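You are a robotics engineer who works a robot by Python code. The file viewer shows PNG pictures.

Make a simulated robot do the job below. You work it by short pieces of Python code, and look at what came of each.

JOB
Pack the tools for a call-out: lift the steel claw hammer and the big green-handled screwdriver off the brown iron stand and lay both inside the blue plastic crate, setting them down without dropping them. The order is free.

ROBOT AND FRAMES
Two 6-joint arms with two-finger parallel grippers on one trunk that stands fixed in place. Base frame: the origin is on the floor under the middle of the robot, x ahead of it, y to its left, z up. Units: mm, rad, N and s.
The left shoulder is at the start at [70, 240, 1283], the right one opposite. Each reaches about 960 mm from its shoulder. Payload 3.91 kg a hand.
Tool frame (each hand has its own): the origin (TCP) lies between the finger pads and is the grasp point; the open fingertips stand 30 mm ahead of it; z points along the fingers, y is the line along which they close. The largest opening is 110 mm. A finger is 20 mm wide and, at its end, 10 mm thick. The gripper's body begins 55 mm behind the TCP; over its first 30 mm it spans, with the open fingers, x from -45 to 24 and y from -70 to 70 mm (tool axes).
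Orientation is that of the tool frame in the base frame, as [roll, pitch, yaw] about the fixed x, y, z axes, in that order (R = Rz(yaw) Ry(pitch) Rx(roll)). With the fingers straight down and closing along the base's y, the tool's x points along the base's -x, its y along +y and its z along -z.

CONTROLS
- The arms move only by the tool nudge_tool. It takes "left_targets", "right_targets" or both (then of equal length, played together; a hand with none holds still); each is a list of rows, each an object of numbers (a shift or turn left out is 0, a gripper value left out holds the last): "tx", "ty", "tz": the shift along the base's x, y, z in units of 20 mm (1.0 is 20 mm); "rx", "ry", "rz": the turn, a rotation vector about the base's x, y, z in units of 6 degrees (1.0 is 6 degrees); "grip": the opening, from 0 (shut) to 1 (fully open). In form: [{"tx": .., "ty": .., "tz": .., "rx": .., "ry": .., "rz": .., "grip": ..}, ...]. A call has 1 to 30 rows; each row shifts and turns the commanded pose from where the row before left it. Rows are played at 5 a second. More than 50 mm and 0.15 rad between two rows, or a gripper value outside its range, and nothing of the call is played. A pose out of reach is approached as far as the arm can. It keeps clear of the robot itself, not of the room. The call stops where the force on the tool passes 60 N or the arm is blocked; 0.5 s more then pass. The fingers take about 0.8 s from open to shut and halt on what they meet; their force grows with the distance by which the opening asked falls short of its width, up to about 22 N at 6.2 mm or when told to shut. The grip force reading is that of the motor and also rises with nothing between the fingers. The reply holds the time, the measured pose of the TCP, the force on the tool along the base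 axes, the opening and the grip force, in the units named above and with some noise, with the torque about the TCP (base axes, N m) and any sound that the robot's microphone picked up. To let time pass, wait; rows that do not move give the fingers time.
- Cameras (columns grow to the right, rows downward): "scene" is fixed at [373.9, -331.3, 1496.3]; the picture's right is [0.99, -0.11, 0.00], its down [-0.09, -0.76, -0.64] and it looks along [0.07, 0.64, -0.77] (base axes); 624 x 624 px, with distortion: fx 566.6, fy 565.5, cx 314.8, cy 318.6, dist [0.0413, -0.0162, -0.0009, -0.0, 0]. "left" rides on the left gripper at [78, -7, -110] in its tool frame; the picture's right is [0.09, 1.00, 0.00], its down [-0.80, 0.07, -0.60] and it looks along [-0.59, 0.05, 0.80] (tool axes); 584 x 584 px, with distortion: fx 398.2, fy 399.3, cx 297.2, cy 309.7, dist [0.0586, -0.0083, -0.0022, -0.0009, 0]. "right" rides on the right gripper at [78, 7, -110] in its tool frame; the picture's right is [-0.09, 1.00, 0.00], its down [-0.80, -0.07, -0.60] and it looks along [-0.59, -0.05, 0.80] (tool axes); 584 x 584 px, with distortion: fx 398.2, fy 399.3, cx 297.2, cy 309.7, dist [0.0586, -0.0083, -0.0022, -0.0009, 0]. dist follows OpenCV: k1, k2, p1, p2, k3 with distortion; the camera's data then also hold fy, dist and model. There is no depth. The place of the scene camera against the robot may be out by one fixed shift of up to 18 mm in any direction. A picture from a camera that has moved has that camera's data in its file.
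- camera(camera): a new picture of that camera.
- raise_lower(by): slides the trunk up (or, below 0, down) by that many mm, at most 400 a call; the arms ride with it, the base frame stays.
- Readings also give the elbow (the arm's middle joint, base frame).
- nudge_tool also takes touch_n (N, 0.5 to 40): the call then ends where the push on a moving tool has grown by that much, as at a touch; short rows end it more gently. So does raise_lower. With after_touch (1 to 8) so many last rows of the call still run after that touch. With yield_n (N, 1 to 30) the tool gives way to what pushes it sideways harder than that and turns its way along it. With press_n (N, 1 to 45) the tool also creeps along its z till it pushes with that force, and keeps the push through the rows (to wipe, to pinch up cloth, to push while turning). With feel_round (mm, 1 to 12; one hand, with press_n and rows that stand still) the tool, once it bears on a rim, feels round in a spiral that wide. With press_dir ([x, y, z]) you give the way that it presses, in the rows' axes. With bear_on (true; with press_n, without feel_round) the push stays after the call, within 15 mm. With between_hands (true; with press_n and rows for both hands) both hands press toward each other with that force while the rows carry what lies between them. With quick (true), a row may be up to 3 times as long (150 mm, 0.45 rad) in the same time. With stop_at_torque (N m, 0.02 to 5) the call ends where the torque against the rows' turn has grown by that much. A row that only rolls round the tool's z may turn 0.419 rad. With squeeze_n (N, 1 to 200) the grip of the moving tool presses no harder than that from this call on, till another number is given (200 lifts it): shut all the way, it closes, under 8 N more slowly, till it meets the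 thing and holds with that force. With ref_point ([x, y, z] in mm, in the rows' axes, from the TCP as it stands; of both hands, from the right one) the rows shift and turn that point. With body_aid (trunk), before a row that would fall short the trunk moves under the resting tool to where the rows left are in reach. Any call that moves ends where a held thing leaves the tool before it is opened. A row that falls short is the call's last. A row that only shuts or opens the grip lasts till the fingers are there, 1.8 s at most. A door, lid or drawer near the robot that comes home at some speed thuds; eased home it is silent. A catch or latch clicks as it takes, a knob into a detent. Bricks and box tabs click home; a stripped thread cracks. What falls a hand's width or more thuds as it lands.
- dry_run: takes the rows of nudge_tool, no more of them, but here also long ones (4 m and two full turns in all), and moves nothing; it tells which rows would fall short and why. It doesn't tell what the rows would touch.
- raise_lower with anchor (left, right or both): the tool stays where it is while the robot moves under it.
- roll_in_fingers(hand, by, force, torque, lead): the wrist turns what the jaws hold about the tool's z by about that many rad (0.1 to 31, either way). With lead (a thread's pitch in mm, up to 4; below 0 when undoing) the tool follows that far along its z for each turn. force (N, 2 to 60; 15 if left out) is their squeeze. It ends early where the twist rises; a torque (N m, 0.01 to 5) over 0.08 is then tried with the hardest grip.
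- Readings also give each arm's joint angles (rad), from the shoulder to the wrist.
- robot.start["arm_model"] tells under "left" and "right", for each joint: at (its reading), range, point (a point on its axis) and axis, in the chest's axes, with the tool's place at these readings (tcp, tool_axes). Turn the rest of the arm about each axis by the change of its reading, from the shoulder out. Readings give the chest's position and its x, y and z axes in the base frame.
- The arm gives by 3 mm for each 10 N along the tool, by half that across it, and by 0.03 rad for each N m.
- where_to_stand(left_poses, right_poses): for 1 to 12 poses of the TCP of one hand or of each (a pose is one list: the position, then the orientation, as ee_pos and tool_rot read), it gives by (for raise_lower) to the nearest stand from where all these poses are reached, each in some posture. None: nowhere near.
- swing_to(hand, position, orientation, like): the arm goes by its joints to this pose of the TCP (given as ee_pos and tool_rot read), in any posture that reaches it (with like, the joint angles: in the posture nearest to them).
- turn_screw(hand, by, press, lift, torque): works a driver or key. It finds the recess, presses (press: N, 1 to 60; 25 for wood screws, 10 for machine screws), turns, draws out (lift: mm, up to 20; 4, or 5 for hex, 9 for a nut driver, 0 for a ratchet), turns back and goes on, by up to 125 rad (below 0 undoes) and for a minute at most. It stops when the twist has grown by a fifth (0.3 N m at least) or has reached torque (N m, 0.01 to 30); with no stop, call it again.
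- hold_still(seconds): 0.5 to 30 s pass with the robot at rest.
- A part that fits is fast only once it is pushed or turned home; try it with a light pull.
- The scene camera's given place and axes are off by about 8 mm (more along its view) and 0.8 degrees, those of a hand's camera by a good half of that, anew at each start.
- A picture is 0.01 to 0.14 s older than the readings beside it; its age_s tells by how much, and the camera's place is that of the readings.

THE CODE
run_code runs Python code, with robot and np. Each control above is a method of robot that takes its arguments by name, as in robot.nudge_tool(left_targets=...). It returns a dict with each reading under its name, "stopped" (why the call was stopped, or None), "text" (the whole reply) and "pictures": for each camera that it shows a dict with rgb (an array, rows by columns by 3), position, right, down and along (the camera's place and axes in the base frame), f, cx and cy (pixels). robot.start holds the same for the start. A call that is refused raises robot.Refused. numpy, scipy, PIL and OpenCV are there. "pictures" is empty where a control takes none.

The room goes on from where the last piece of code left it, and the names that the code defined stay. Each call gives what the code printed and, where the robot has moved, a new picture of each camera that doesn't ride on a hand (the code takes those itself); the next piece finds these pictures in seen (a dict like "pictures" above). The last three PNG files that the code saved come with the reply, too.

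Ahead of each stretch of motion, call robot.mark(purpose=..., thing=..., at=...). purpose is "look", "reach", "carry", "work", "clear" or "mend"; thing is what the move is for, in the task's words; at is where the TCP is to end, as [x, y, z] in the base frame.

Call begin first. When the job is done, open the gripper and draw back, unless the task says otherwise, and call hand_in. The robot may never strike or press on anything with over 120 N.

Request:
begin()

```text
The code runs in /workdir/runs/start0.
time_s: 0.0
left_ee_pos: [400.0, 432.9, 939.0]
left_tool_rot: [-3.14, -0.003, 3.141]
left_wrist_force: [0.3, -0.4, -0.4]
left_wrist_torque: [0.0, 0.0, 0.01]
left_gripper_width: 109.8
left_grasp_force: 0.0
left_joint angles: [-0.047, 0.953, 0.0, 2.133, 1.007, -1.841, 0.468]
left_elbow: [79.1, 573.5, 1044.5]
right_ee_pos: [475.4, -238.9, 815.6]
right_tool_rot: [-3.139, -0.003, -3.141]
right_wrist_force: [-0.4, 0.1, 0.0]
right_wrist_torque: [-0.01, -0.02, 0.01]
right_gripper_width: 110.0
right_grasp_force: 0.1
right_joint angles: [0.112, 0.0, 0.0, 1.878, 0.0, -1.99, 0.0]
right_elbow: [136.1, -240.6, 877.5]
trunk travel left (down, up): [-778.0, 162.0]
chest position: [2.7, 2.9, 1281.7]
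chest axes: [[1.0, 0.0, -0.0019], [0.0, 1.0, -0.0012], [0.0019, 0.0012, 1.0]]
at 0 s; pictures: scene
```

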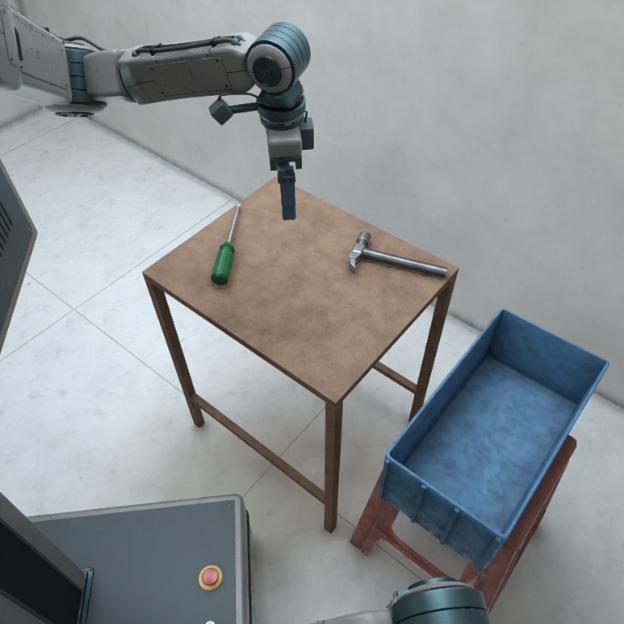

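```python
from PIL import Image
import cv2
print(robot.start.keys())
P={}
for c in ['scene','left','right']:
    r=robot.camera(camera=c)
    p=r['pictures'][c]; P[c]=p
    print(c,{k:v for k,v in p.items() if k!='rgb'})
    Image.fromarray(p['rgb']).resize((1248,1248),Image.BICUBIC).save(c+'.png')
print(robot.start['arm_model'])
```

```text
dict_keys(['stopped', 'text', 'time_s', 'left_ee_pos', 'left_tool_rot', 'left_wrist_force', 'left_wrist_torque', 'left_gripper_width', 'left_grasp_force', 'left_joint angles', 'left_elbow', 'right_ee_pos', 'right_tool_rot', 'right_wrist_force', 'right_wrist_torque', 'right_gripper_width', 'right_grasp_force', 'right_joint angles', 'right_elbow', 'trunk travel left (down, up)', 'chest position', 'chest axes', 'pictures', 'arm_model'])
scene {'position': array([ 373.9, -331.3, 1496.3]), 'right': array([ 0.9936, -0.1126,  0.    ]), 'down': array([-0.0865, -0.763 , -0.6406]), 'along': array([ 0.0722,  0.6365, -0.7679]), 'f': 566.6, 'cx': 314.8, 'cy': 318.6, 'fy': 565.5, 'dist': array([ 0.0413, -0.0162, -0.0009, -0.    ,  0.    ]), 'model': 'radial', 'age_s': 0.05}
left {'position': array([ 323. ,  426.1, 1049.4]), 'right': array([-8.770e-02,  9.961e-01, -2.000e-04]), 'down': array([0.8032, 0.0709, 0.5915]), 'along': array([ 0.5891,  0.0518, -0.8064]), 'f': 398.2, 'cx': 297.2, 'cy': 309.7, 'fy': 399.3, 'dist': array([ 0.0586, -0.0083, -0.0022, -0.0009,  0.    ]), 'model': 'radial', 'age_s': 0.019}
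right {'position': array([ 396. , -231.6,  924.4]), 'right': array([ 0.0883,  0.9961, -0.0025]), 'down': array([ 0.8006, -0.0695,  0.5952]), 'along': array([ 0.5927, -0.0545, -0.8036]), 'f': 398.2, 'cx': 297.2, 'cy': 309.7, 'fy': 399.3, 'dist': array([ 0.0586, -0.0083, -0.0022, -0.0009,  0.    ]), 'model': 'radial', 'age_s': 0.018}
{'left': {'at': [-0.048, 0.9533, 0.0, 2.13262, 1.00636, -1.8408, 0.4674], 'range': [[-1.15192, 2.96706], [-0.40143, 2.56563], [0.0, 0.0], [0.03491, 2.51327], [-2.86234, 2.86234], [-2.00713, 2.00713], [-3.00197, 3.00197]], 'point': [[67.5, 164.3, 1.0], [67.5, 238.5, 1.1], [64.3, 338.9, -69.9], [76.6, 573.1, -236.6], [185.8, 536.8, -215.9], [396.2, 430.4, -150.1], [396.4, 430.4, -205.1]], 'axis': [[0.0, -1.0, -0.0012], [0.9989, 0.0001, -0.0461], [0.0, 0.0, 0.0], [-0.0376, -0.5781, -0.8151], [-0.8596, 0.4347, -0.2687], [-0.4507, -0.8927, -0.0025], [-0.0029, -0.0013, 1.0]], 'slides': [False, False, False, False, False, False, False], 'tcp': [396.8, 430.6, -340.1], 'tool_axes': [[-1.0, 0.0001, -0.0029], [0.0001, 1.0, 0.0013], [0.0029, 0.0013, -1.0]]}, 'right': {'at': [0.1124, 0.00052, 0.0, 1.87867, 0.0007, -1.9902, 0.00017], 'range': [[-1.15192, 2.96706], [-0.40143, 2.56563], [0.0, 0.0], [0.03491, 2.51327], [-2.86234, 2.86234], [-2.00713, 2.00713], [-3.00197, 3.00197]], 'point': [[67.5, -167.3, 0.6], [67.5, -241.5, 0.5], [81.6, -241.4, -121.7], [134.2, -241.3, -404.5], [247.5, -241.3, -375.5], [470.8, -241.4, -275.2], [470.9, -241.3, -330.2]], 'axis': [[0.0, -1.0, -0.0012], [-0.9935, 0.0001, -0.1141], [0.0, 0.0, 0.0], [-0.0001, -1.0, -0.0006], [0.9122, -0.0003, 0.4098], [0.0002, -1.0, -0.0012], [0.0028, 0.0012, -1.0]], 'slides': [False, False, False, False, False, False, False], 'tcp': [471.3, -241.1, -465.2], 'tool_axes': [[-1.0, 0.0, -0.0028], [0.0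, 1.0, 0.0012], [0.0028, 0.0012, -1.0]]}}
at 0 s; pictures: scene.png, left.png, right.png
```

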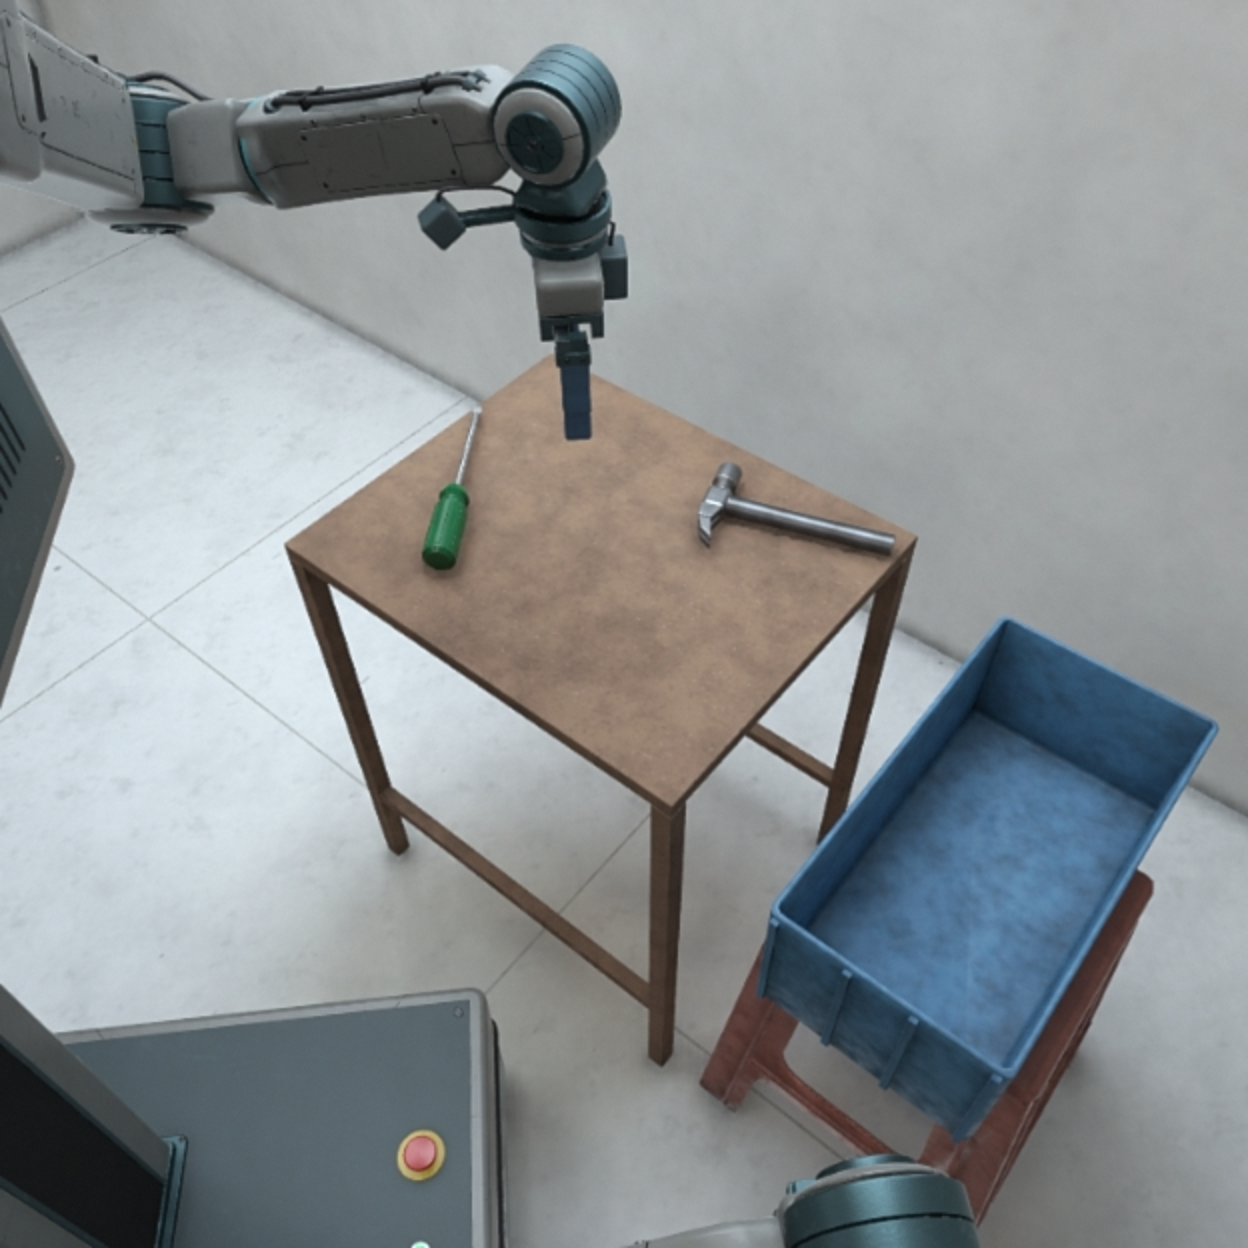

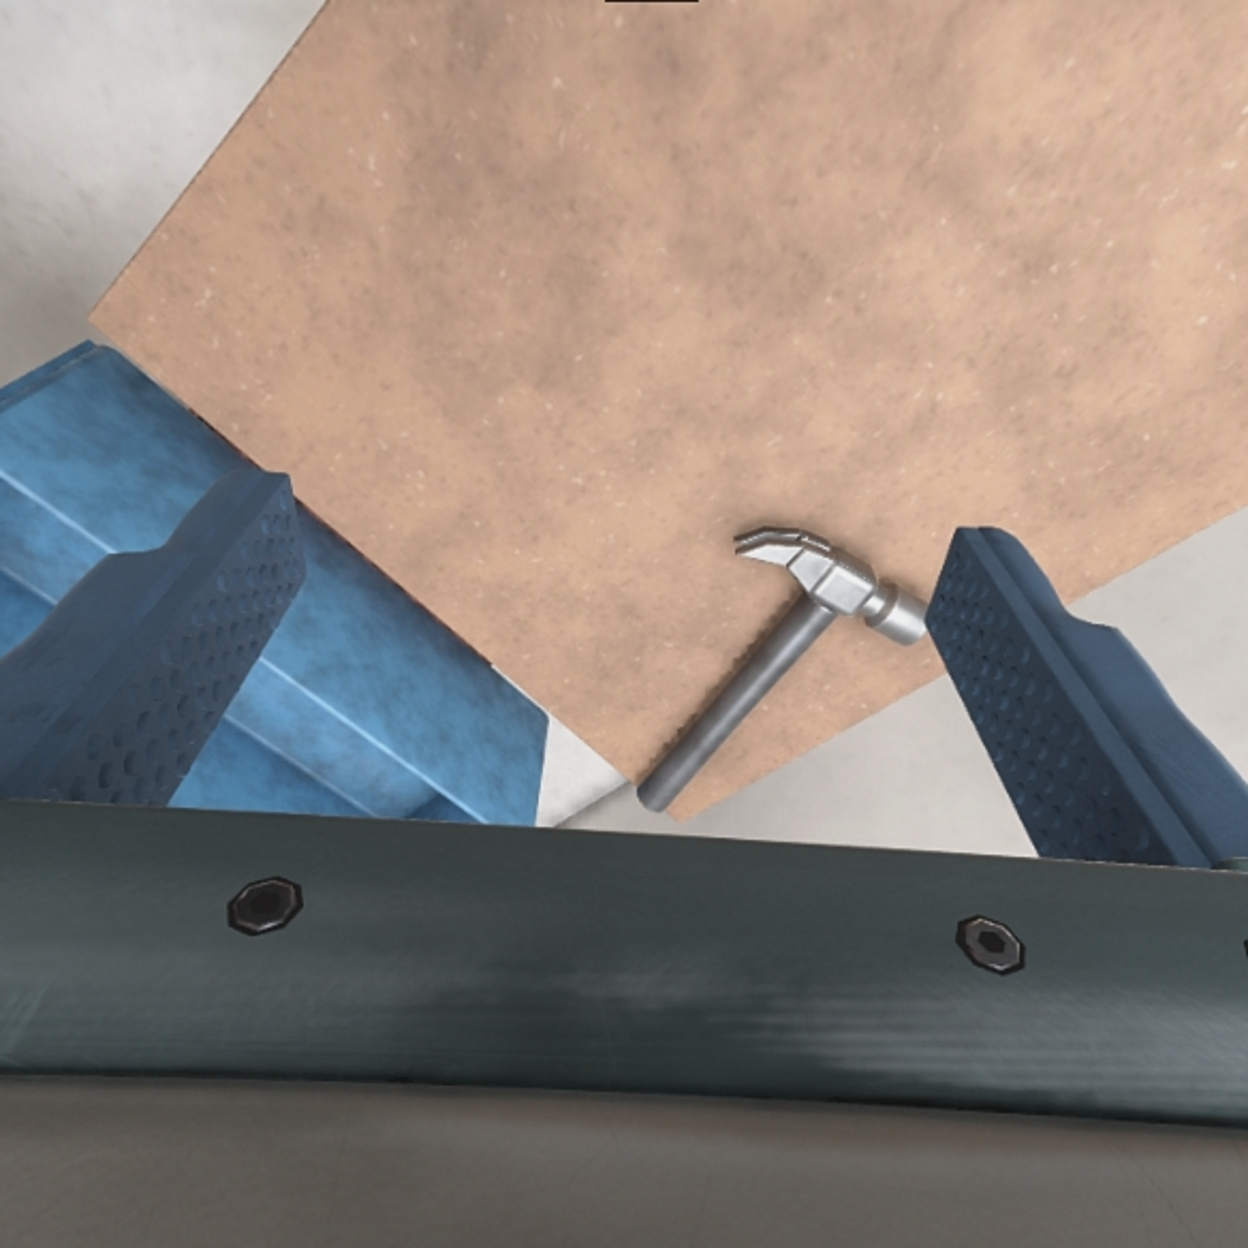

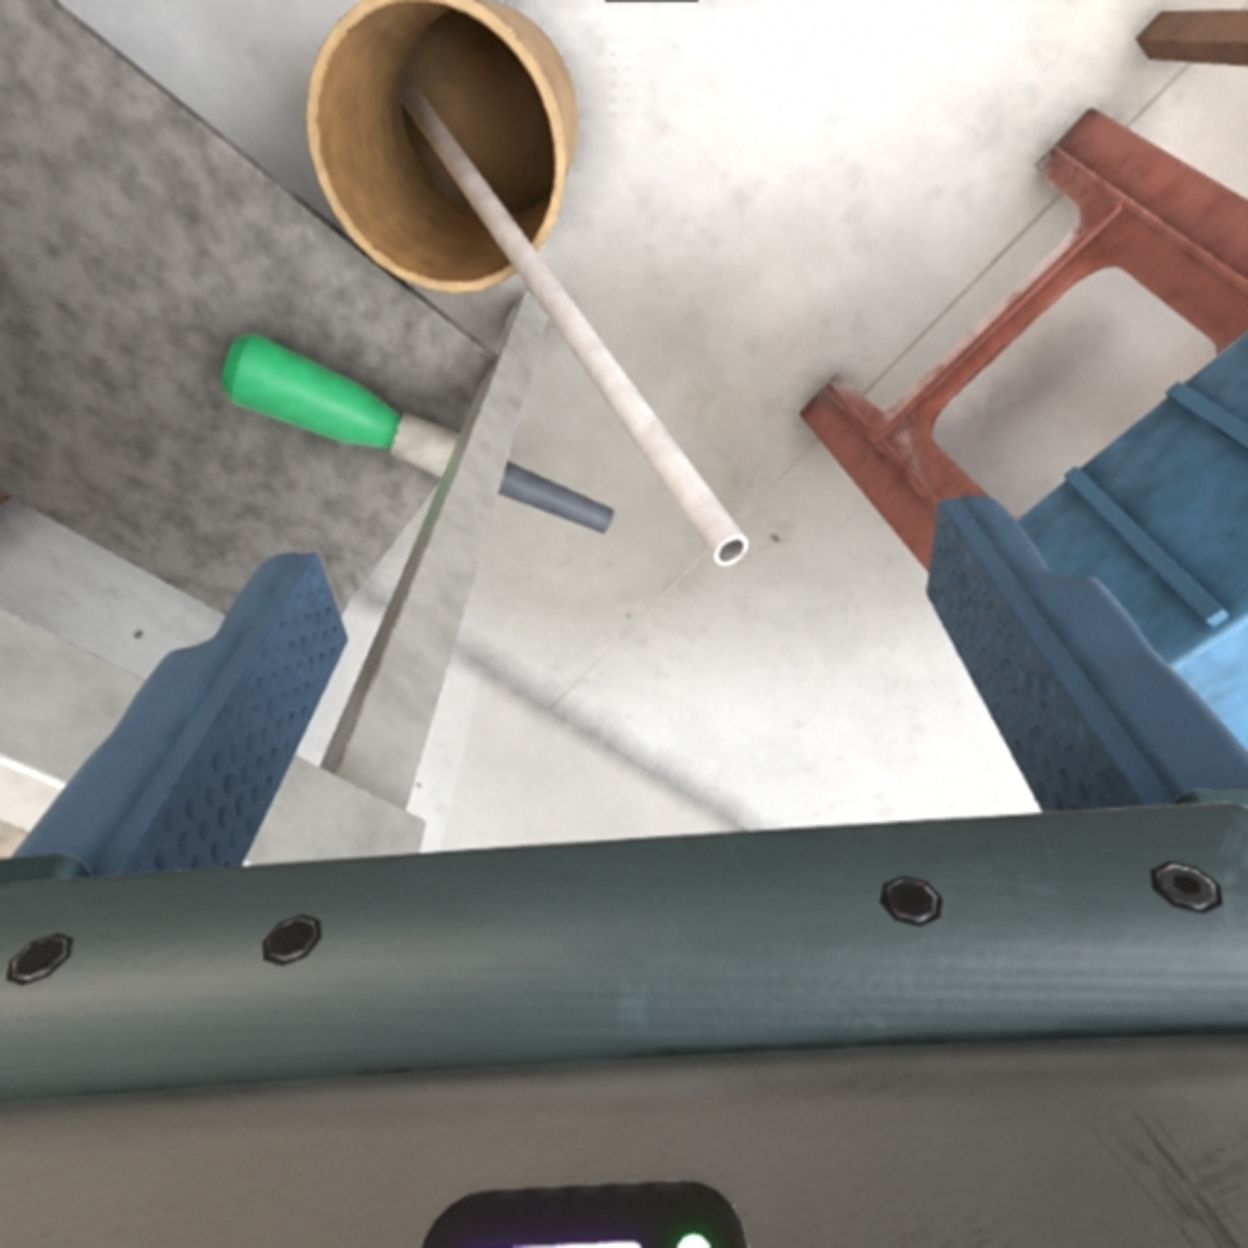

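```python
def ray(p,u,v):
    K=np.array([[p['f'],0,p['cx']],[0,p['fy'],p['cy']],[0,0,1]])
    n=cv2.undistortPoints(np.array([[[u,v]]],float),K,np.array(p['dist'],float))[0,0]
    d=n[0]*p['right']+n[1]*p['down']+p['along']
    return np.array(p['position'],float),d/np.linalg.norm(d)
def onz(p,u,v,z):
    o,d=ray(p,u,v); return o+d*(z-o[2])/d[2]
def tri(*obs):
    A=np.zeros((3,3));b=np.zeros(3);R=[]
    for p,u,v in obs:
        o,d=ray(p,u,v);M=np.eye(3)-np.outer(d,d);A+=M;b+=M@o;R.append((M,o))
    x=np.linalg.solve(A,b)
    return x.round(1),[round(float(np.linalg.norm(M@(x-o))),1) for M,o in R]
def proj(p,X):
    X=np.atleast_2d(np.array(X,float))-p['position']
    C=np.stack([X@p['right'],X@p['down'],X@p['along']],1)
    K=np.array([[p['f'],0,p['cx']],[0,p['fy'],p['cy']],[0,0,1]])
    return cv2.projectPoints(C,np.zeros(3),np.zeros(3),K,np.array(p['dist'],float))[0][:,0]
def crop(p,x0,y0,x1,y1,name,s=6,step=10):
    im=Image.fromarray(p['rgb'][y0:y1,x0:x1]).resize(((x1-x0)*s,(y1-y0)*s),Image.BICUBIC)
    a=np.array(im)
    for x in range((x0//step+1)*step,x1,step):
        X=int((x-x0+.5)*s); cv2.line(a,(X,0),(X,8),(255,0,0),1); cv2.putText(a,str(x),(X-12,20),0,0.35,(255,0,0),1)
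    for y in range((y0//step+1)*step,y1,step):
        Y=int((y-y0+.5)*s); cv2.line(a,(0,Y),(8,Y),(255,0,0),1); cv2.putText(a,str(y),(10,Y+4),0,0.35,(255,0,0),1)
    Image.fromarray(a).save(name)
S=lambda u,v:(P['scene'],u/2-.25,v/2-.25)
k=1248/584
L=lambda u,v:(P['left'],(u+.5)/k-.5,(v+.5)/k-.5)
Rr=lambda u,v:(P['right'],(u+.5)/k-.5,(v+.5)/k-.5)
print('near corner',tri(S(672,808),L(89,319)))
print('right corner',tri(S(917,538),L(679,822)))
print('handle end',tri(S(893,544),L(650,801)))
print('claw',tri(S(709,545),L(736,548)))
print('head',tri(S(718,497),L(845,590)))
print('leg foot',tri(S(660,1065),Rr(1137,42)), onz(*S(660,1065),0), onz(*Rr(1137,42),0))
print('stool foot',tri(S(700,1085),Rr(1090,109)))
print('rib top',tri(S(914,1020),Rr(1215,618)), tri(S(1000,1080),Rr(1215,618)))
print('rib bottom',tri(S(884,1087),Rr(1070,475)), tri(S(826,1042),Rr(1173,390)))
print(proj(P['scene'],[[400,432.9-60,909],[400,432.9+60,909]])*2)
crop(P['scene'],190,190,290,300,'a.png',10)
crop(P['scene'],335,215,470,290,'b.png',9)
crop(P['scene'],360,295,624,590,'c.png',4,20)
```

```text
near corner (array([463.7, 185.5, 630.1]), [6.4, 6.4])
right corner (array([779.7, 498.7, 619.2]), [1.9, 1.9])
handle end (array([742.5, 473.9, 638.1]), [2.9, 2.9])
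claw (array([550.5, 503.3, 629.4]), [3.6, 3.6])
head (array([570.2, 569.2, 634.3]), [4.6, 4.6])
leg foot (array([461.8, 159.7,  67.7]), [5.2, 5.2]) [471.43006252 182.74019177   0.        ] [461.43073644 190.72134462   0.        ]
stool foot (array([503.4, 127.4,  80.5]), [8.2, 8.2])
rib top (array([630.7,  -7.9, 610.3]), [7.9, 7.9]) (array([645.3, -44.7, 632.7]), [44.5, 44.5])
rib bottom (array([631.9,  -9.5, 460.4]), [8.5, 8.5]) (array([587.1,  31.7, 466.1]), [8.4, 8.4])
[[562.3743175  431.78085603]
 [551.81199326 341.19476161]]
at 0 s; pictures: a.png, b.png, c.png
```

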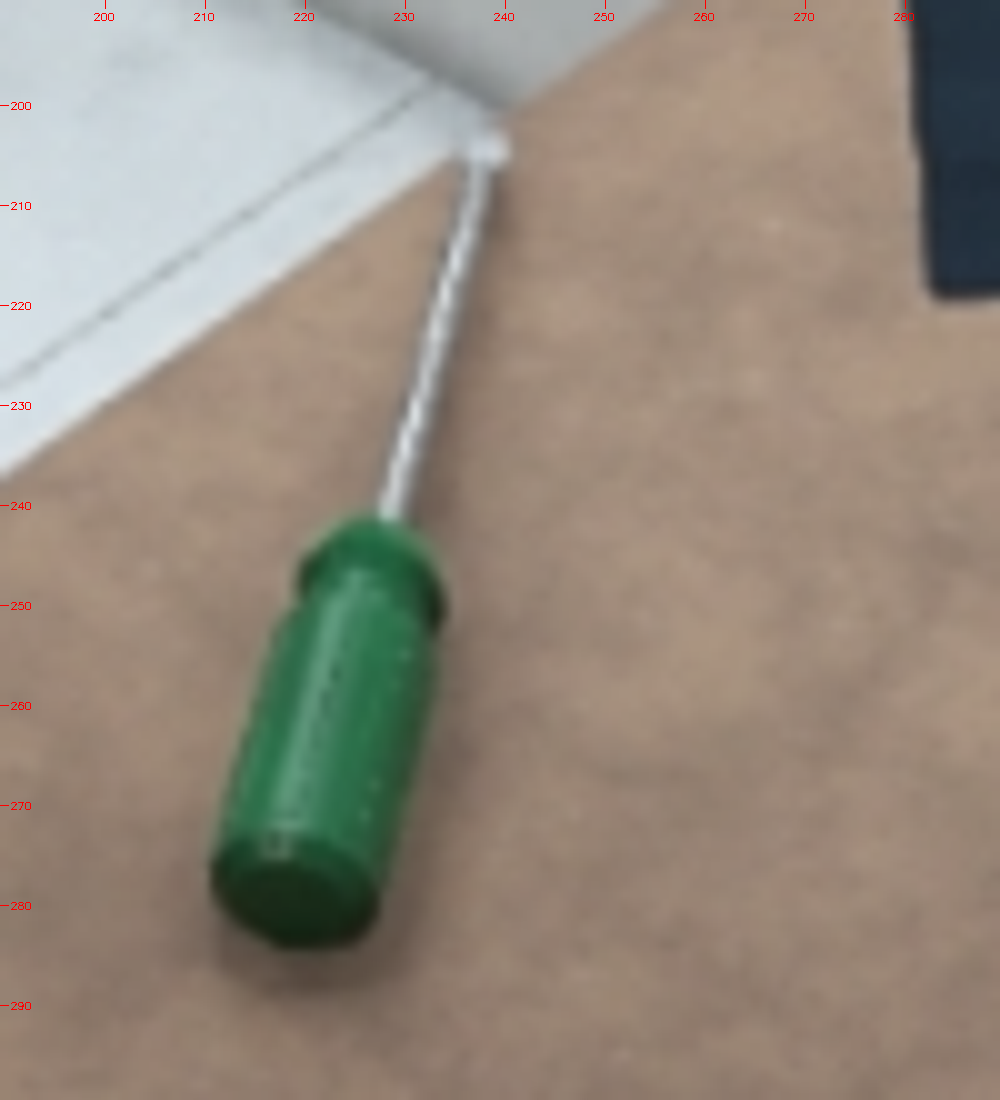

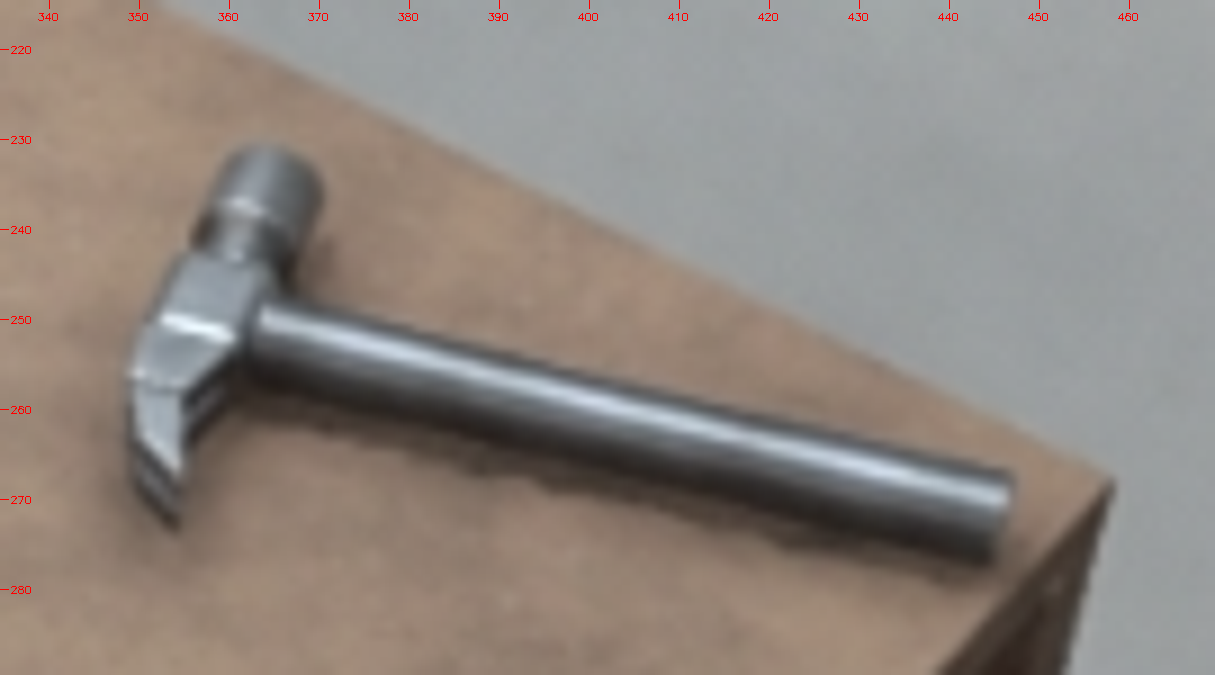

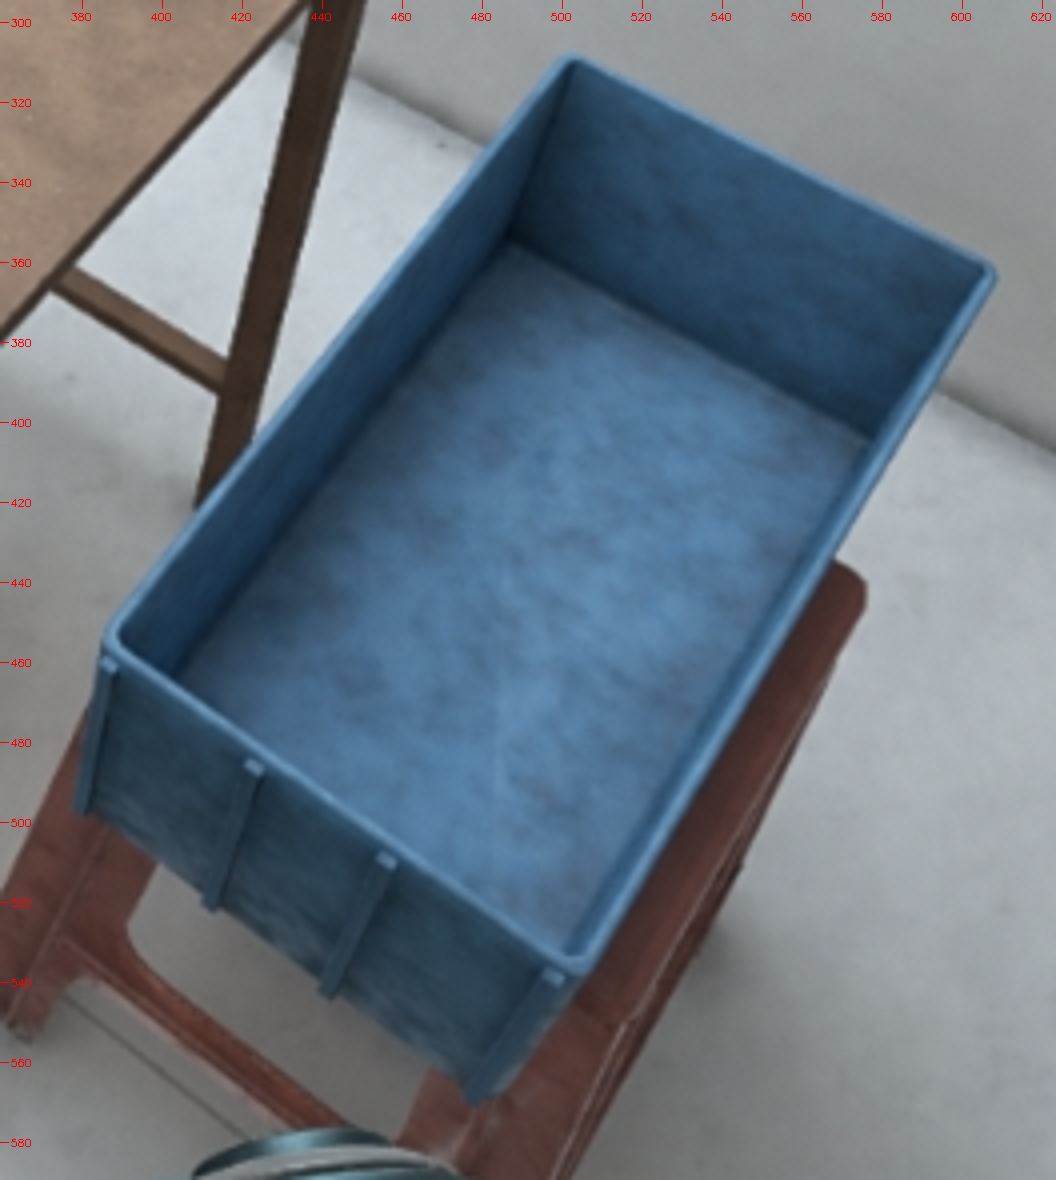

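```python
crop(P['left'],220,220,470,400,'a.png',5,10)
crop(P['right'],360,0,584,330,'b.png',4,20)
crop(P['left'],0,120,270,400,'c.png',4,20)
from scipy.spatial.transform import Rotation as Rot
def Rm(rpy): return Rot.from_euler('xyz',rpy).as_matrix()
for h in ['left','right']:
    R=Rm(robot.start[h+'_tool_rot']);t=np.array(robot.start[h+'_ee_pos'])
    pts=np.array([[10,-55,30],[-10,-55,30],[10,55,30],[-10,55,30]])@R.T+t
    print(h,proj(P[h],pts).round(1))
```

```text
left [[152.4 221.5]
 [159.1 268.2]
 [440.6 245.1]
 [425.9 288.3]]
right [[153.6 251. ]
 [168.4 293.6]
 [441.5 227.5]
 [435.  273.5]]
at 0 s; pictures: a.png, b.png, c.png
```

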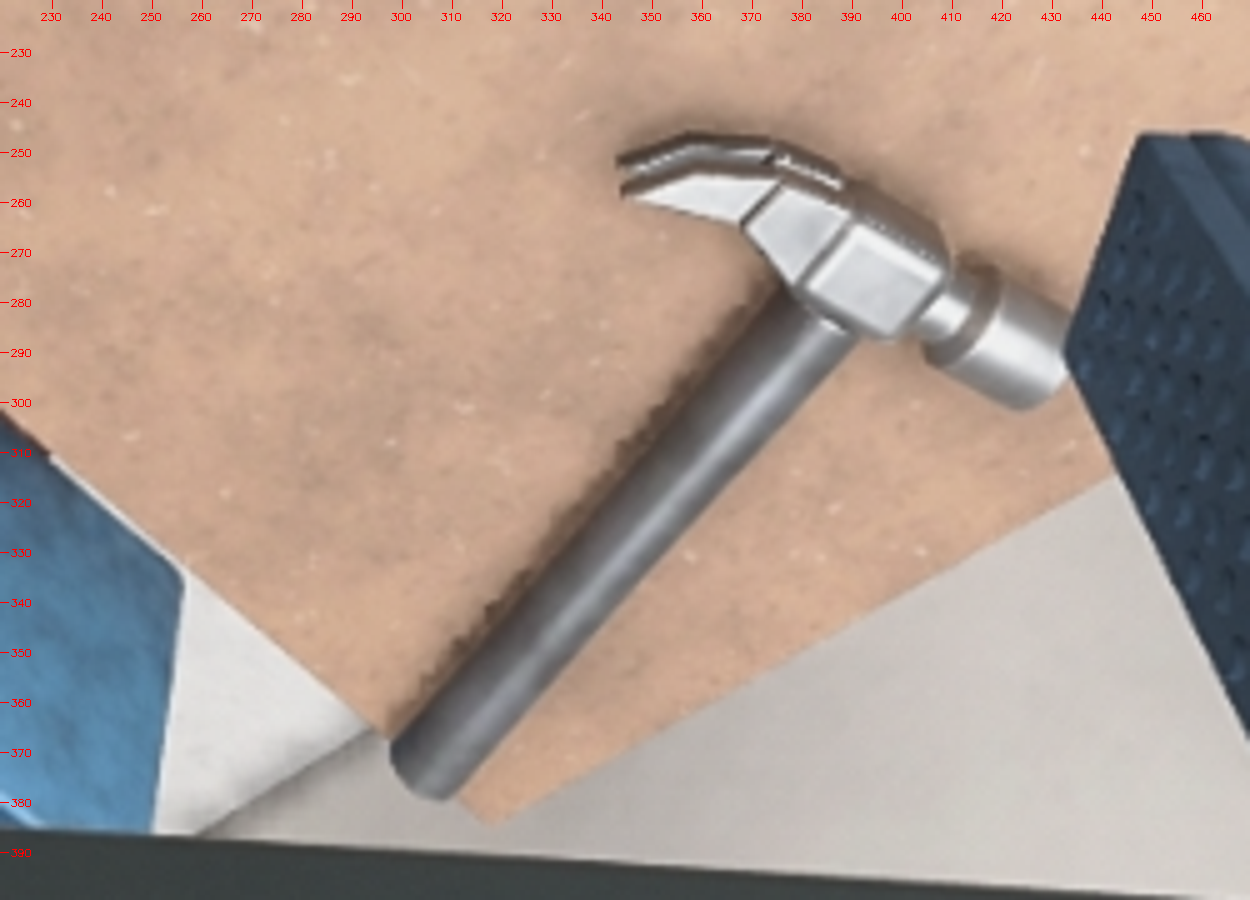

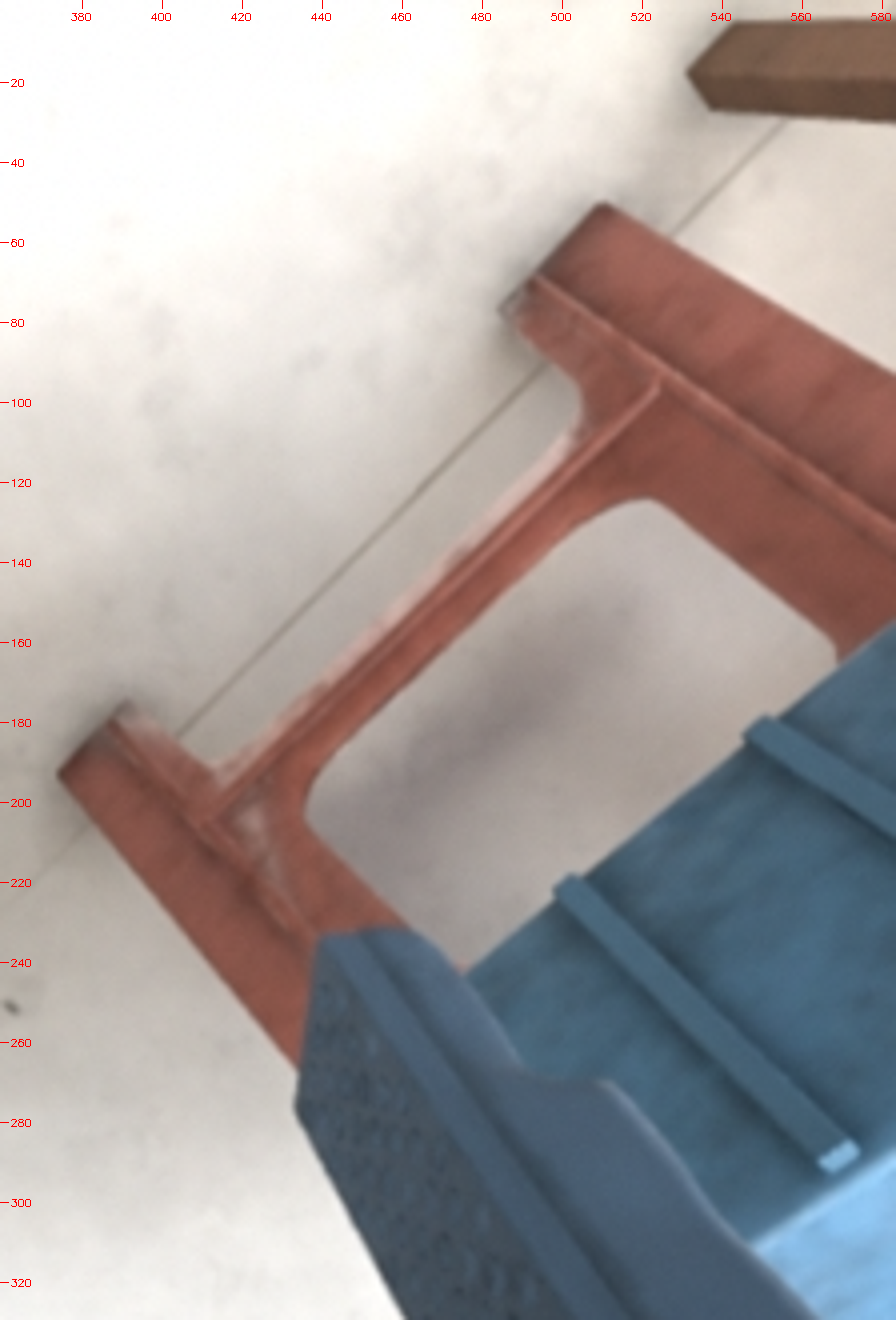

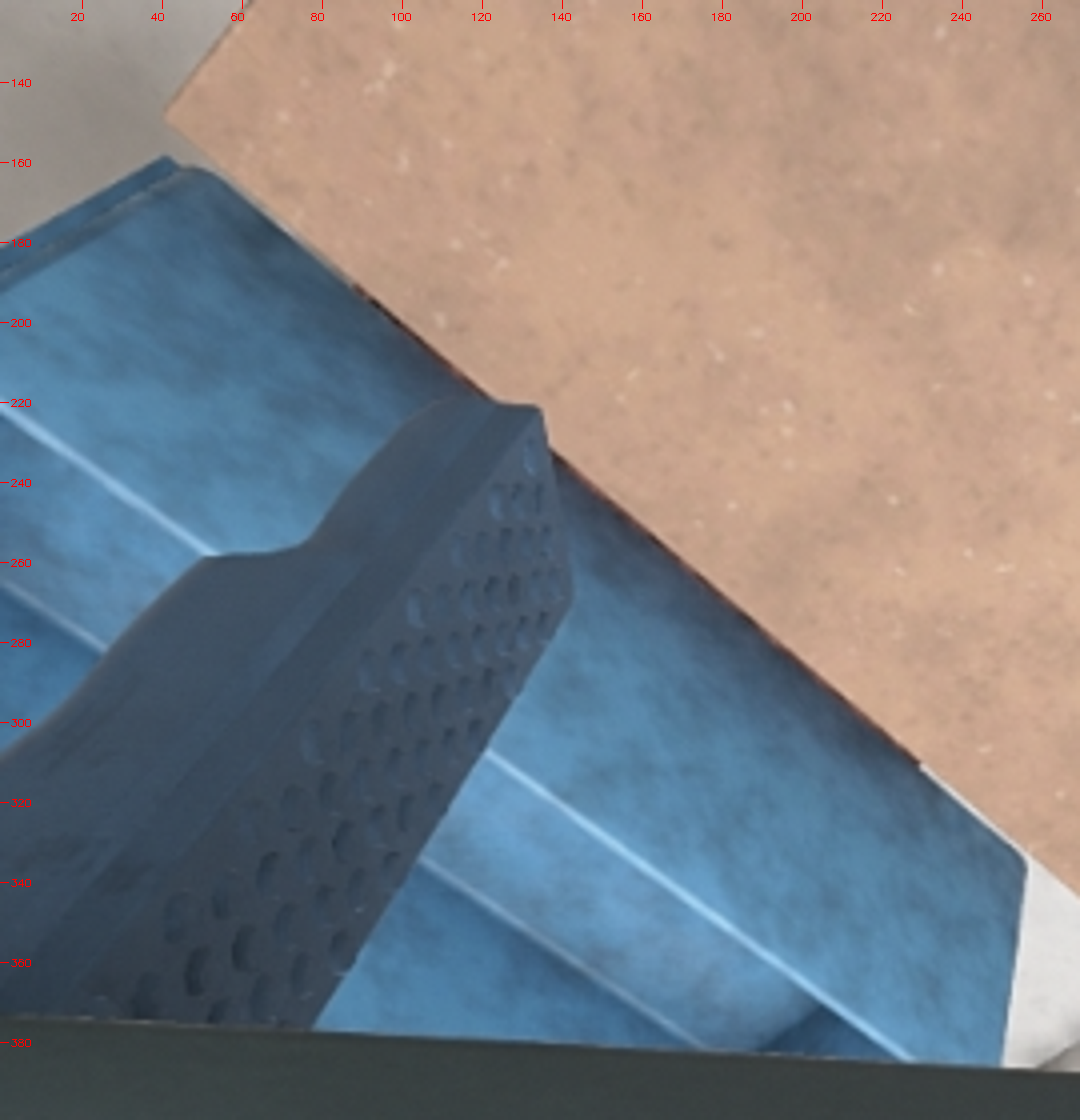

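```python
from scipy.optimize import least_squares
def toolpose(r,h): return np.array(r[h+'_ee_pos'],float),Rm(r[h+'_tool_rot'])
for h in ['left','right']:
    P[h]['cam']=h
P['scene']['cam']='scene'
def corr(p,x):
    # x: 3 shift + 3 rot in camera axes
    A=np.stack([p['right'],p['down'],p['along']],1)
    q=dict(p); q['position']=np.array(p['position'])+A@x[:3]
    B=A@Rot.from_rotvec(x[3:6]).as_matrix()
    q['right'],q['down'],q['along']=B.T
    return q
tl,Rl=toolpose(robot.start,'left');tr,Rrt=toolpose(robot.start,'right')
known=[]
tips=np.array([[10,-55,30],[-10,-55,30],[10,55,30],[-10,55,30]])
for X,uv in zip(tips@Rl.T+tl,[(135,221),(142.7,269),(447.5,246.3),(432.5,290.5)]): known.append((P['left'],X,uv,1.5))
for X,uv in zip(tips@Rrt.T+tr,[(148.3,258.5),(162.3,298.5),(439,233.5),(433.3,276)]): known.append((P['right'],X,uv,1.5))
known.append((P['scene'],tl+Rl@[0,-63,30],(289,219.2),1.0))
sc,lf,rt=P['scene'],P['left'],P['right']
pts={
 'near':[(sc,335.8,403),(lf,40.7,149)],
 'right':[(sc,458.3,268.3),(lf,319,385)],
 'hend':[(sc,446.3,272),(lf,305,373)],
 'claw':[(sc,354.5,268),(lf,344,258.5)],
 'headsq':[(sc,358.5,246.8),(lf,394.5,275.5)],
 'foot':[(sc,330.5,532.3),(rt,531.3,18)],
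 'stool':[(sc,349.7,542),(rt,510.5,50)],
 'stool2':[(sc,366,555),(rt,484.5,77)],
 'ribt':[(sc,456,509.3),(rt,569,288.5)],
 'ribb':[(sc,441.3,543.5),(rt,500.5,220)],
 'ribb2':[(sc,412,521.3),(rt,548.3,181)],
}
names=list(pts)
ci={'scene':0,'left':1,'right':2}
def res(x):
    C=x[:18].reshape(3,6);X=x[18:].reshape(-1,3);r=[]
    r+=list(C[0]/[10,10,14,.012,.012,.012])+list(C[1]/[4,4,8,.007,.007,.007])+list(C[2]/[4,4,8,.007,.007,.007])
    for p,Xk,uv,s in known: r+=list((proj(corr(p,C[ci[p['cam']]]),Xk)[0]-uv)/s)
    D=dict(zip(names,X))
    for n in names:
        for p,u,v in pts[n]: r+=list((proj(corr(p,C[ci[p['cam']]]),D[n])[0]-(u,v))/0.8)
    r+=[D['foot'][2]/2,D['stool'][2]/4,D['stool2'][2]/4,(D['near'][2]-D['right'][2])/1]
    return np.array(r)
x0=np.r_[np.zeros(18),np.concatenate([tri(*pts[n])[0] for n in names])]
s=least_squares(res,x0,x_scale=np.r_[np.tile([1,1,1,.002,.002,.002],3),np.ones(len(x0)-18)])
C=s.x[:18].reshape(3,6);print(s.cost);np.set_printoptions(suppress=True,precision=3);print(C)
sd=np.sqrt(np.diag(np.linalg.inv(s.jac.T@s.jac)))
for n,X,e in zip(names,s.x[18:].reshape(-1,3),sd[18:].reshape(-1,3)): print(n,X.round(1),e.round(1))
print(s.fun.round(1))
```

```text
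10.79115382939728
[[-2.591 -5.871 12.942 -0.001 -0.011 -0.005]
 [ 1.411 -2.361 11.722 -0.003  0.001  0.002]
 [ 1.44  -2.044  1.844  0.001 -0.     0.004]]
near [458.  196.1 634.6] [1.6 1.8 3. ]
right [757.2 498.  634.6] [3.4 3.  3.1]
hend [721.5 474.1 648.9] [3.4 2.8 3.9]
claw [534.1 497.4 659.1] [2.3 2.4 4. ]
headsq [550.1 556.3 660.7] [2.8 3.1 4.5]
foot [459.  192.6  -0.1] [4.2 4.4 2. ]
stool [503.4 165.8   0.6] [4.2 4.6 4. ]
stool2 [541.8 127.9  -0.2] [4.3 4.5 4. ]
ribt [623.9  -0.8 610. ] [4.  3.8 5.3]
ribb [623.7  -2.3 459.6] [4.9 4.6 9.4]
ribb2 [580.9  40.7 459.8] [4.  5.  8.7]
[-0.3 -0.6  0.9 -0.1 -0.9 -0.4  0.4 -0.6  1.5 -0.4  0.2  0.3  0.4 -0.5
  0.2  0.2 -0.   0.6 -0.1 -0.8  0.6  0.9  0.2 -0.8 -0.7  0.6 -0.3 -1.1
  0.8  0.7  0.  -0.9 -0.3  1.5  0.2 -0.4  0.1 -0.1 -0.  -0.1  0.4 -0.6
 -0.2 -0.5 -0.4  0.6  0.2  0.4  0.1 -0.1 -0.  -0.1 -0.6  0.6  0.1  0.4
  0.4  0.6  0.4 -0.1 -0.5 -0.7 -0.5  0.2  0.6  0.4  0.3 -0.3  0.5  0.4
  0.3 -0.2 -0.6 -0.6 -0.4  0.3 -0.3 -0.2 -0.1  0.1 -0.1  0.1 -0.  -0. ]
at 0 s; pictures: none, as the robot has not moved
```

```python
SC=corr(sc,C[0]);LF=corr(lf,C[1])
ZT=634.6
for n,uv in dict(left=(143,272.3),near=(335.8,403),right=(458.3,268.3)).items(): print(n,onz(SC,*uv,ZT))
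print('sd butt',onz(SC,219.3,278,ZT+16),'collar',onz(SC,226.7,248,ZT+15),'tip',onz(SC,238,203,ZT+12))
print('sd width',np.linalg.norm(onz(SC,211.5,271,ZT+16)-onz(SC,228.7,274,ZT+16)))
print('ham neck',onz(SC,362.5,252,ZT+13),onz(LF,384,283,ZT+13),'end',onz(SC,446.3,272,ZT+11),onz(LF,305,373,ZT+11))
print('ham face',onz(SC,364.5,234,ZT+13),onz(LF,430,291,ZT+13))
print('ham w',np.linalg.norm(onz(LF,360,298,ZT+12)-onz(LF,375,307,ZT+12)))
for z in (615,620):
    rim=[onz(SC,*uv,z) for uv in [(386.5,453.5),(502.5,308),(608,362),(504,537.5)]]
    print(z,np.array(rim),[np.linalg.norm(rim[i]-rim[i-1]).round() for i in range(4)],np.mean(rim,0))
for z in (455,460,465,470): print(z,onz(SC,487,354.5,z))
```

```text
left [ 94.274 555.475 634.6  ]
near [457.792 195.933 634.6  ]
right [756.191 496.686 634.6  ]
sd butt [255.907 506.383 650.6  ] collar [271.188 595.73  649.6  ] tip [297.63  749.255 646.6  ]
sd width 37.48042579148042
ham neck [560.287 554.469 647.6  ] [568.291 550.822 647.6  ] end [723.891 478.359 645.6  ] [724.092 474.233 645.6  ]
ham face [573.506 610.659 647.6  ] [574.794 606.764 647.6  ]
ham w 23.56908251553398
615 [[531.748 101.904 615.   ]
 [823.818 394.793 615.   ]
 [975.635 244.094 615.   ]
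 [682.249 -51.097 615.   ]] [np.float64(215.0), np.float64(414.0), np.float64(214.0), np.float64(416.0)] [753.363 172.423 615.   ]
620 [[530.84   99.503 620.   ]
 [821.241 390.719 620.   ]
 [972.191 240.881 620.   ]
 [680.481 -52.624 620.   ]] [np.float64(213.0), np.float64(411.0), np.float64(213.0), np.float64(414.0)] [751.188 169.62  620.   ]
455 [829.016 394.335 455.   ]
460 [826.812 390.893 460.   ]
465 [824.608 387.451 465.   ]
470 [822.404 384.009 470.   ]
at 0 s; pictures: none, as the robot has not moved
```

```python
def Rdown(yaw): return Rot.from_euler('z',yaw,degrees=True).as_matrix()@np.diag([-1.,1,-1])
def rpy(R): return list(Rot.from_matrix(R).as_euler('xyz'))
AM=robot.start['arm_model']['left'];ch0=np.array(robot.start['chest position'])
def fk(q,dz=0):
    R=np.eye(3);t=np.zeros(3);J=[]
    for i in range(7):
        pt=np.array(AM['point'][i]);J.append(R@pt+t)
        if i==2: continue
        Ri=Rot.from_rotvec(np.array(AM['axis'][i])*(q[i]-AM['at'][i])).as_matrix()
        t=t+R@(pt-Ri@pt);R=R@Ri
    o=ch0+[0,0,dz]
    return R@np.array(AM['tcp'])+t+o,R@np.array(AM['tool_axes']).T,np.array(J)+o
def ik(p,R,dz,q0):
    lo=np.array(AM['range'])[:,0]-1e-6;hi=np.array(AM['range'])[:,1]+1e-6
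    def f(q):
        a,b,_=fk(q,dz);return np.r_[a-p,300*Rot.from_matrix(b@R.T).as_rotvec()]
    s=least_squares(f,np.clip(q0,lo+1e-7,hi-1e-7),bounds=(lo,hi));return s.x,np.linalg.norm(s.fun)
q=np.array(AM['at'])
for n,p,y,dz in [('pre',(266,566,770),80,0),('sd',(266,566,668),80,0),('mid',(500,380,790),70,0),('over',(755,160,800),58,0),('over',(755,160,780),58,0),('in',(755,160,497),58,-300),('up',(755,160,700),58,-300),('preh',(587,540,770),-26,-300),('h',(587,540,668),-26,-300),('overh',(690,120,720),58,-300),('inh',(690,120,497),58,-300)]:
    q,e=ik(np.array(p),Rdown(y),dz,q);print(n,q.round(2),round(e,1),'elbow',fk(q,dz)[2][3].round())
print(robot.where_to_stand(left_poses=[[755,160,497]+rpy(Rdown(58)),[587,540,668]+rpy(Rdown(-26)),[690,120,497]+rpy(Rdown(58))])['text'])
print(robot.where_to_stand(left_poses=[[266,566,668]+rpy(Rdown(80)),[266,566,770]+rpy(Rdown(80))])['text'])
```

```text
pre [-0.85  1.37  0.    1.85  1.1  -0.82  1.77] 0.0 elbow [  21.  643. 1213.]
sd [-0.52  0.87  0.    1.59  0.86 -1.07  1.41] 0.0 elbow [ -43.  555. 1044.]
mid [ 0.15  0.36  0.    1.68  0.37 -1.83  1.26] 0.0 elbow [147. 388. 907.]
over [ 0.89 -0.11  0.    0.58 -0.07 -1.48  1.11] 0.1 elbow [ 400.  195. 1043.]
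over [ 0.91 -0.11  0.    0.49 -0.07 -1.41  1.11] 0.6 elbow [ 404.  196. 1048.]
in [ 0.89 -0.11  0.    0.57 -0.07 -1.47  1.11] 0.0 elbow [401. 195. 744.]
up [ 0.97 -0.13  0.    0.99 -0.08 -1.97  1.09] 0.8 elbow [417. 188. 769.]
preh [ 0.58  0.8   0.    1.55  0.83 -2.01 -0.46] 47.0 elbow [244. 537. 757.]
h [ 0.55  0.67  0.    1.43  0.62 -2.01 -0.55] 0.8 elbow [256. 496. 720.]
overh [ 0.83 -0.24  0.    1.24 -0.19 -2.01  1.09] 40.2 elbow [378. 145. 729.]
inh [ 0.66 -0.2   0.    0.99 -0.15 -1.65  1.12] 0.0 elbow [332. 162. 677.]
by: -400.0
by: 0.0
at 0 s; pictures: scene
```

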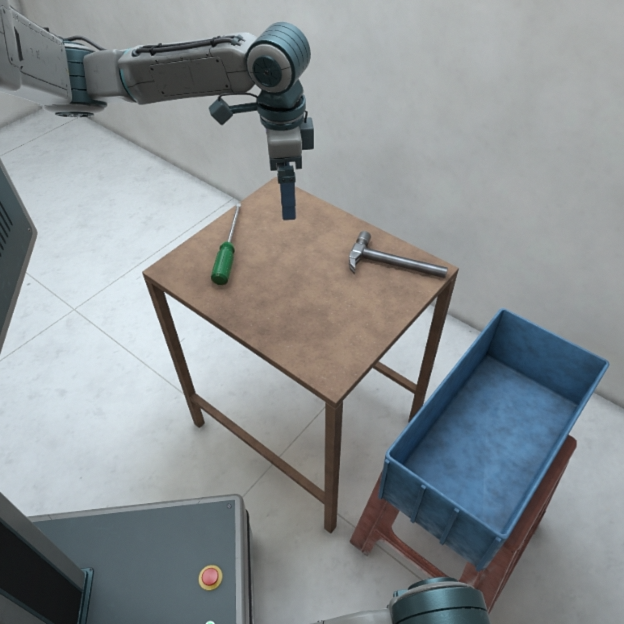

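```python
cmd={'p':np.array([400.,432.9,939.]),'yaw':0.,'g':1.0}
def plan(way,yaw=None,g=None,vmax=40,wmax=0.14,yr=(0,1)):
    # way: Bezier control points after the present one
    Pn=np.array([cmd['p']]+[np.array(w,float) for w in way]);yaw=cmd['yaw'] if yaw is None else yaw
    from scipy.special import comb
    tt=np.linspace(0,1,400);m=len(Pn)-1
    B=sum(comb(m,i)*(tt**i*(1-tt)**(m-i))[:,None]*Pn[i] for i in range(m+1))
    sl=np.r_[0,np.cumsum(np.linalg.norm(np.diff(B,axis=0),axis=1))]
    for n in range(1,31):
        w=np.minimum(1,np.minimum(np.arange(1,n+1),np.arange(n,0,-1))/2.5);f=np.r_[0,np.cumsum(w)]/w.sum()
        X=np.stack([np.interp(f*sl[-1],sl,B[:,k]) for k in range(3)],1)
        Y=cmd['yaw']+(yaw-cmd['yaw'])*np.clip((f-yr[0])/(yr[1]-yr[0]),0,1)
        if np.linalg.norm(np.diff(X,axis=0),axis=1).max()<=vmax and np.abs(np.radians(np.diff(Y))).max()<=wmax: break
    rows=[]
    for i in range(n):
        d=(X[i+1]-X[i])/20;r=dict(tx=float(d[0]),ty=float(d[1]),tz=float(d[2]),rz=float((Y[i+1]-Y[i])/6))
        if g is not None: r['grip']=float(cmd['g']+(g-cmd['g'])*f[i+1])
        rows.append(r)
    return rows,dict(p=X[-1],yaw=yaw,g=cmd['g'] if g is None else g),X
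def go(way,yaw=None,g=None,vmax=40,yr=(0,1),**kw):
    rows,new,_=plan(way,yaw,g,vmax,yr=yr)
    r=robot.nudge_tool(left_targets=rows,**kw);cmd.update(new)
    if r['stopped']: cmd['p']=np.array(r['left_ee_pos'],float)
    print(r['text']);return r
def snap(c,name=None):
    r=robot.camera(camera=c);p=r['pictures'][c];p['cam']=c
    if name: Image.fromarray(p['rgb']).resize((2*p['rgb'].shape[1],)*2,Image.BICUBIC).save(name)
    return p
rows,_,X=plan([(275,555,900),(265,562,785)],80,0.68)
d=robot.dry_run(left_targets=rows);print(len(rows),d['text'])
```

```text
12 left hand would fall short: row 4, 5, 6, 7, 8, 9 (row 4: the arm can't take that pose from this posture; short by 19.0 mm and 0.105 rad; the last pose is in reach with the trunk moved by 50.0 mm; with body_aid the robot looks for a place from which the rows are in reach)
at 0 s; pictures: scene
```

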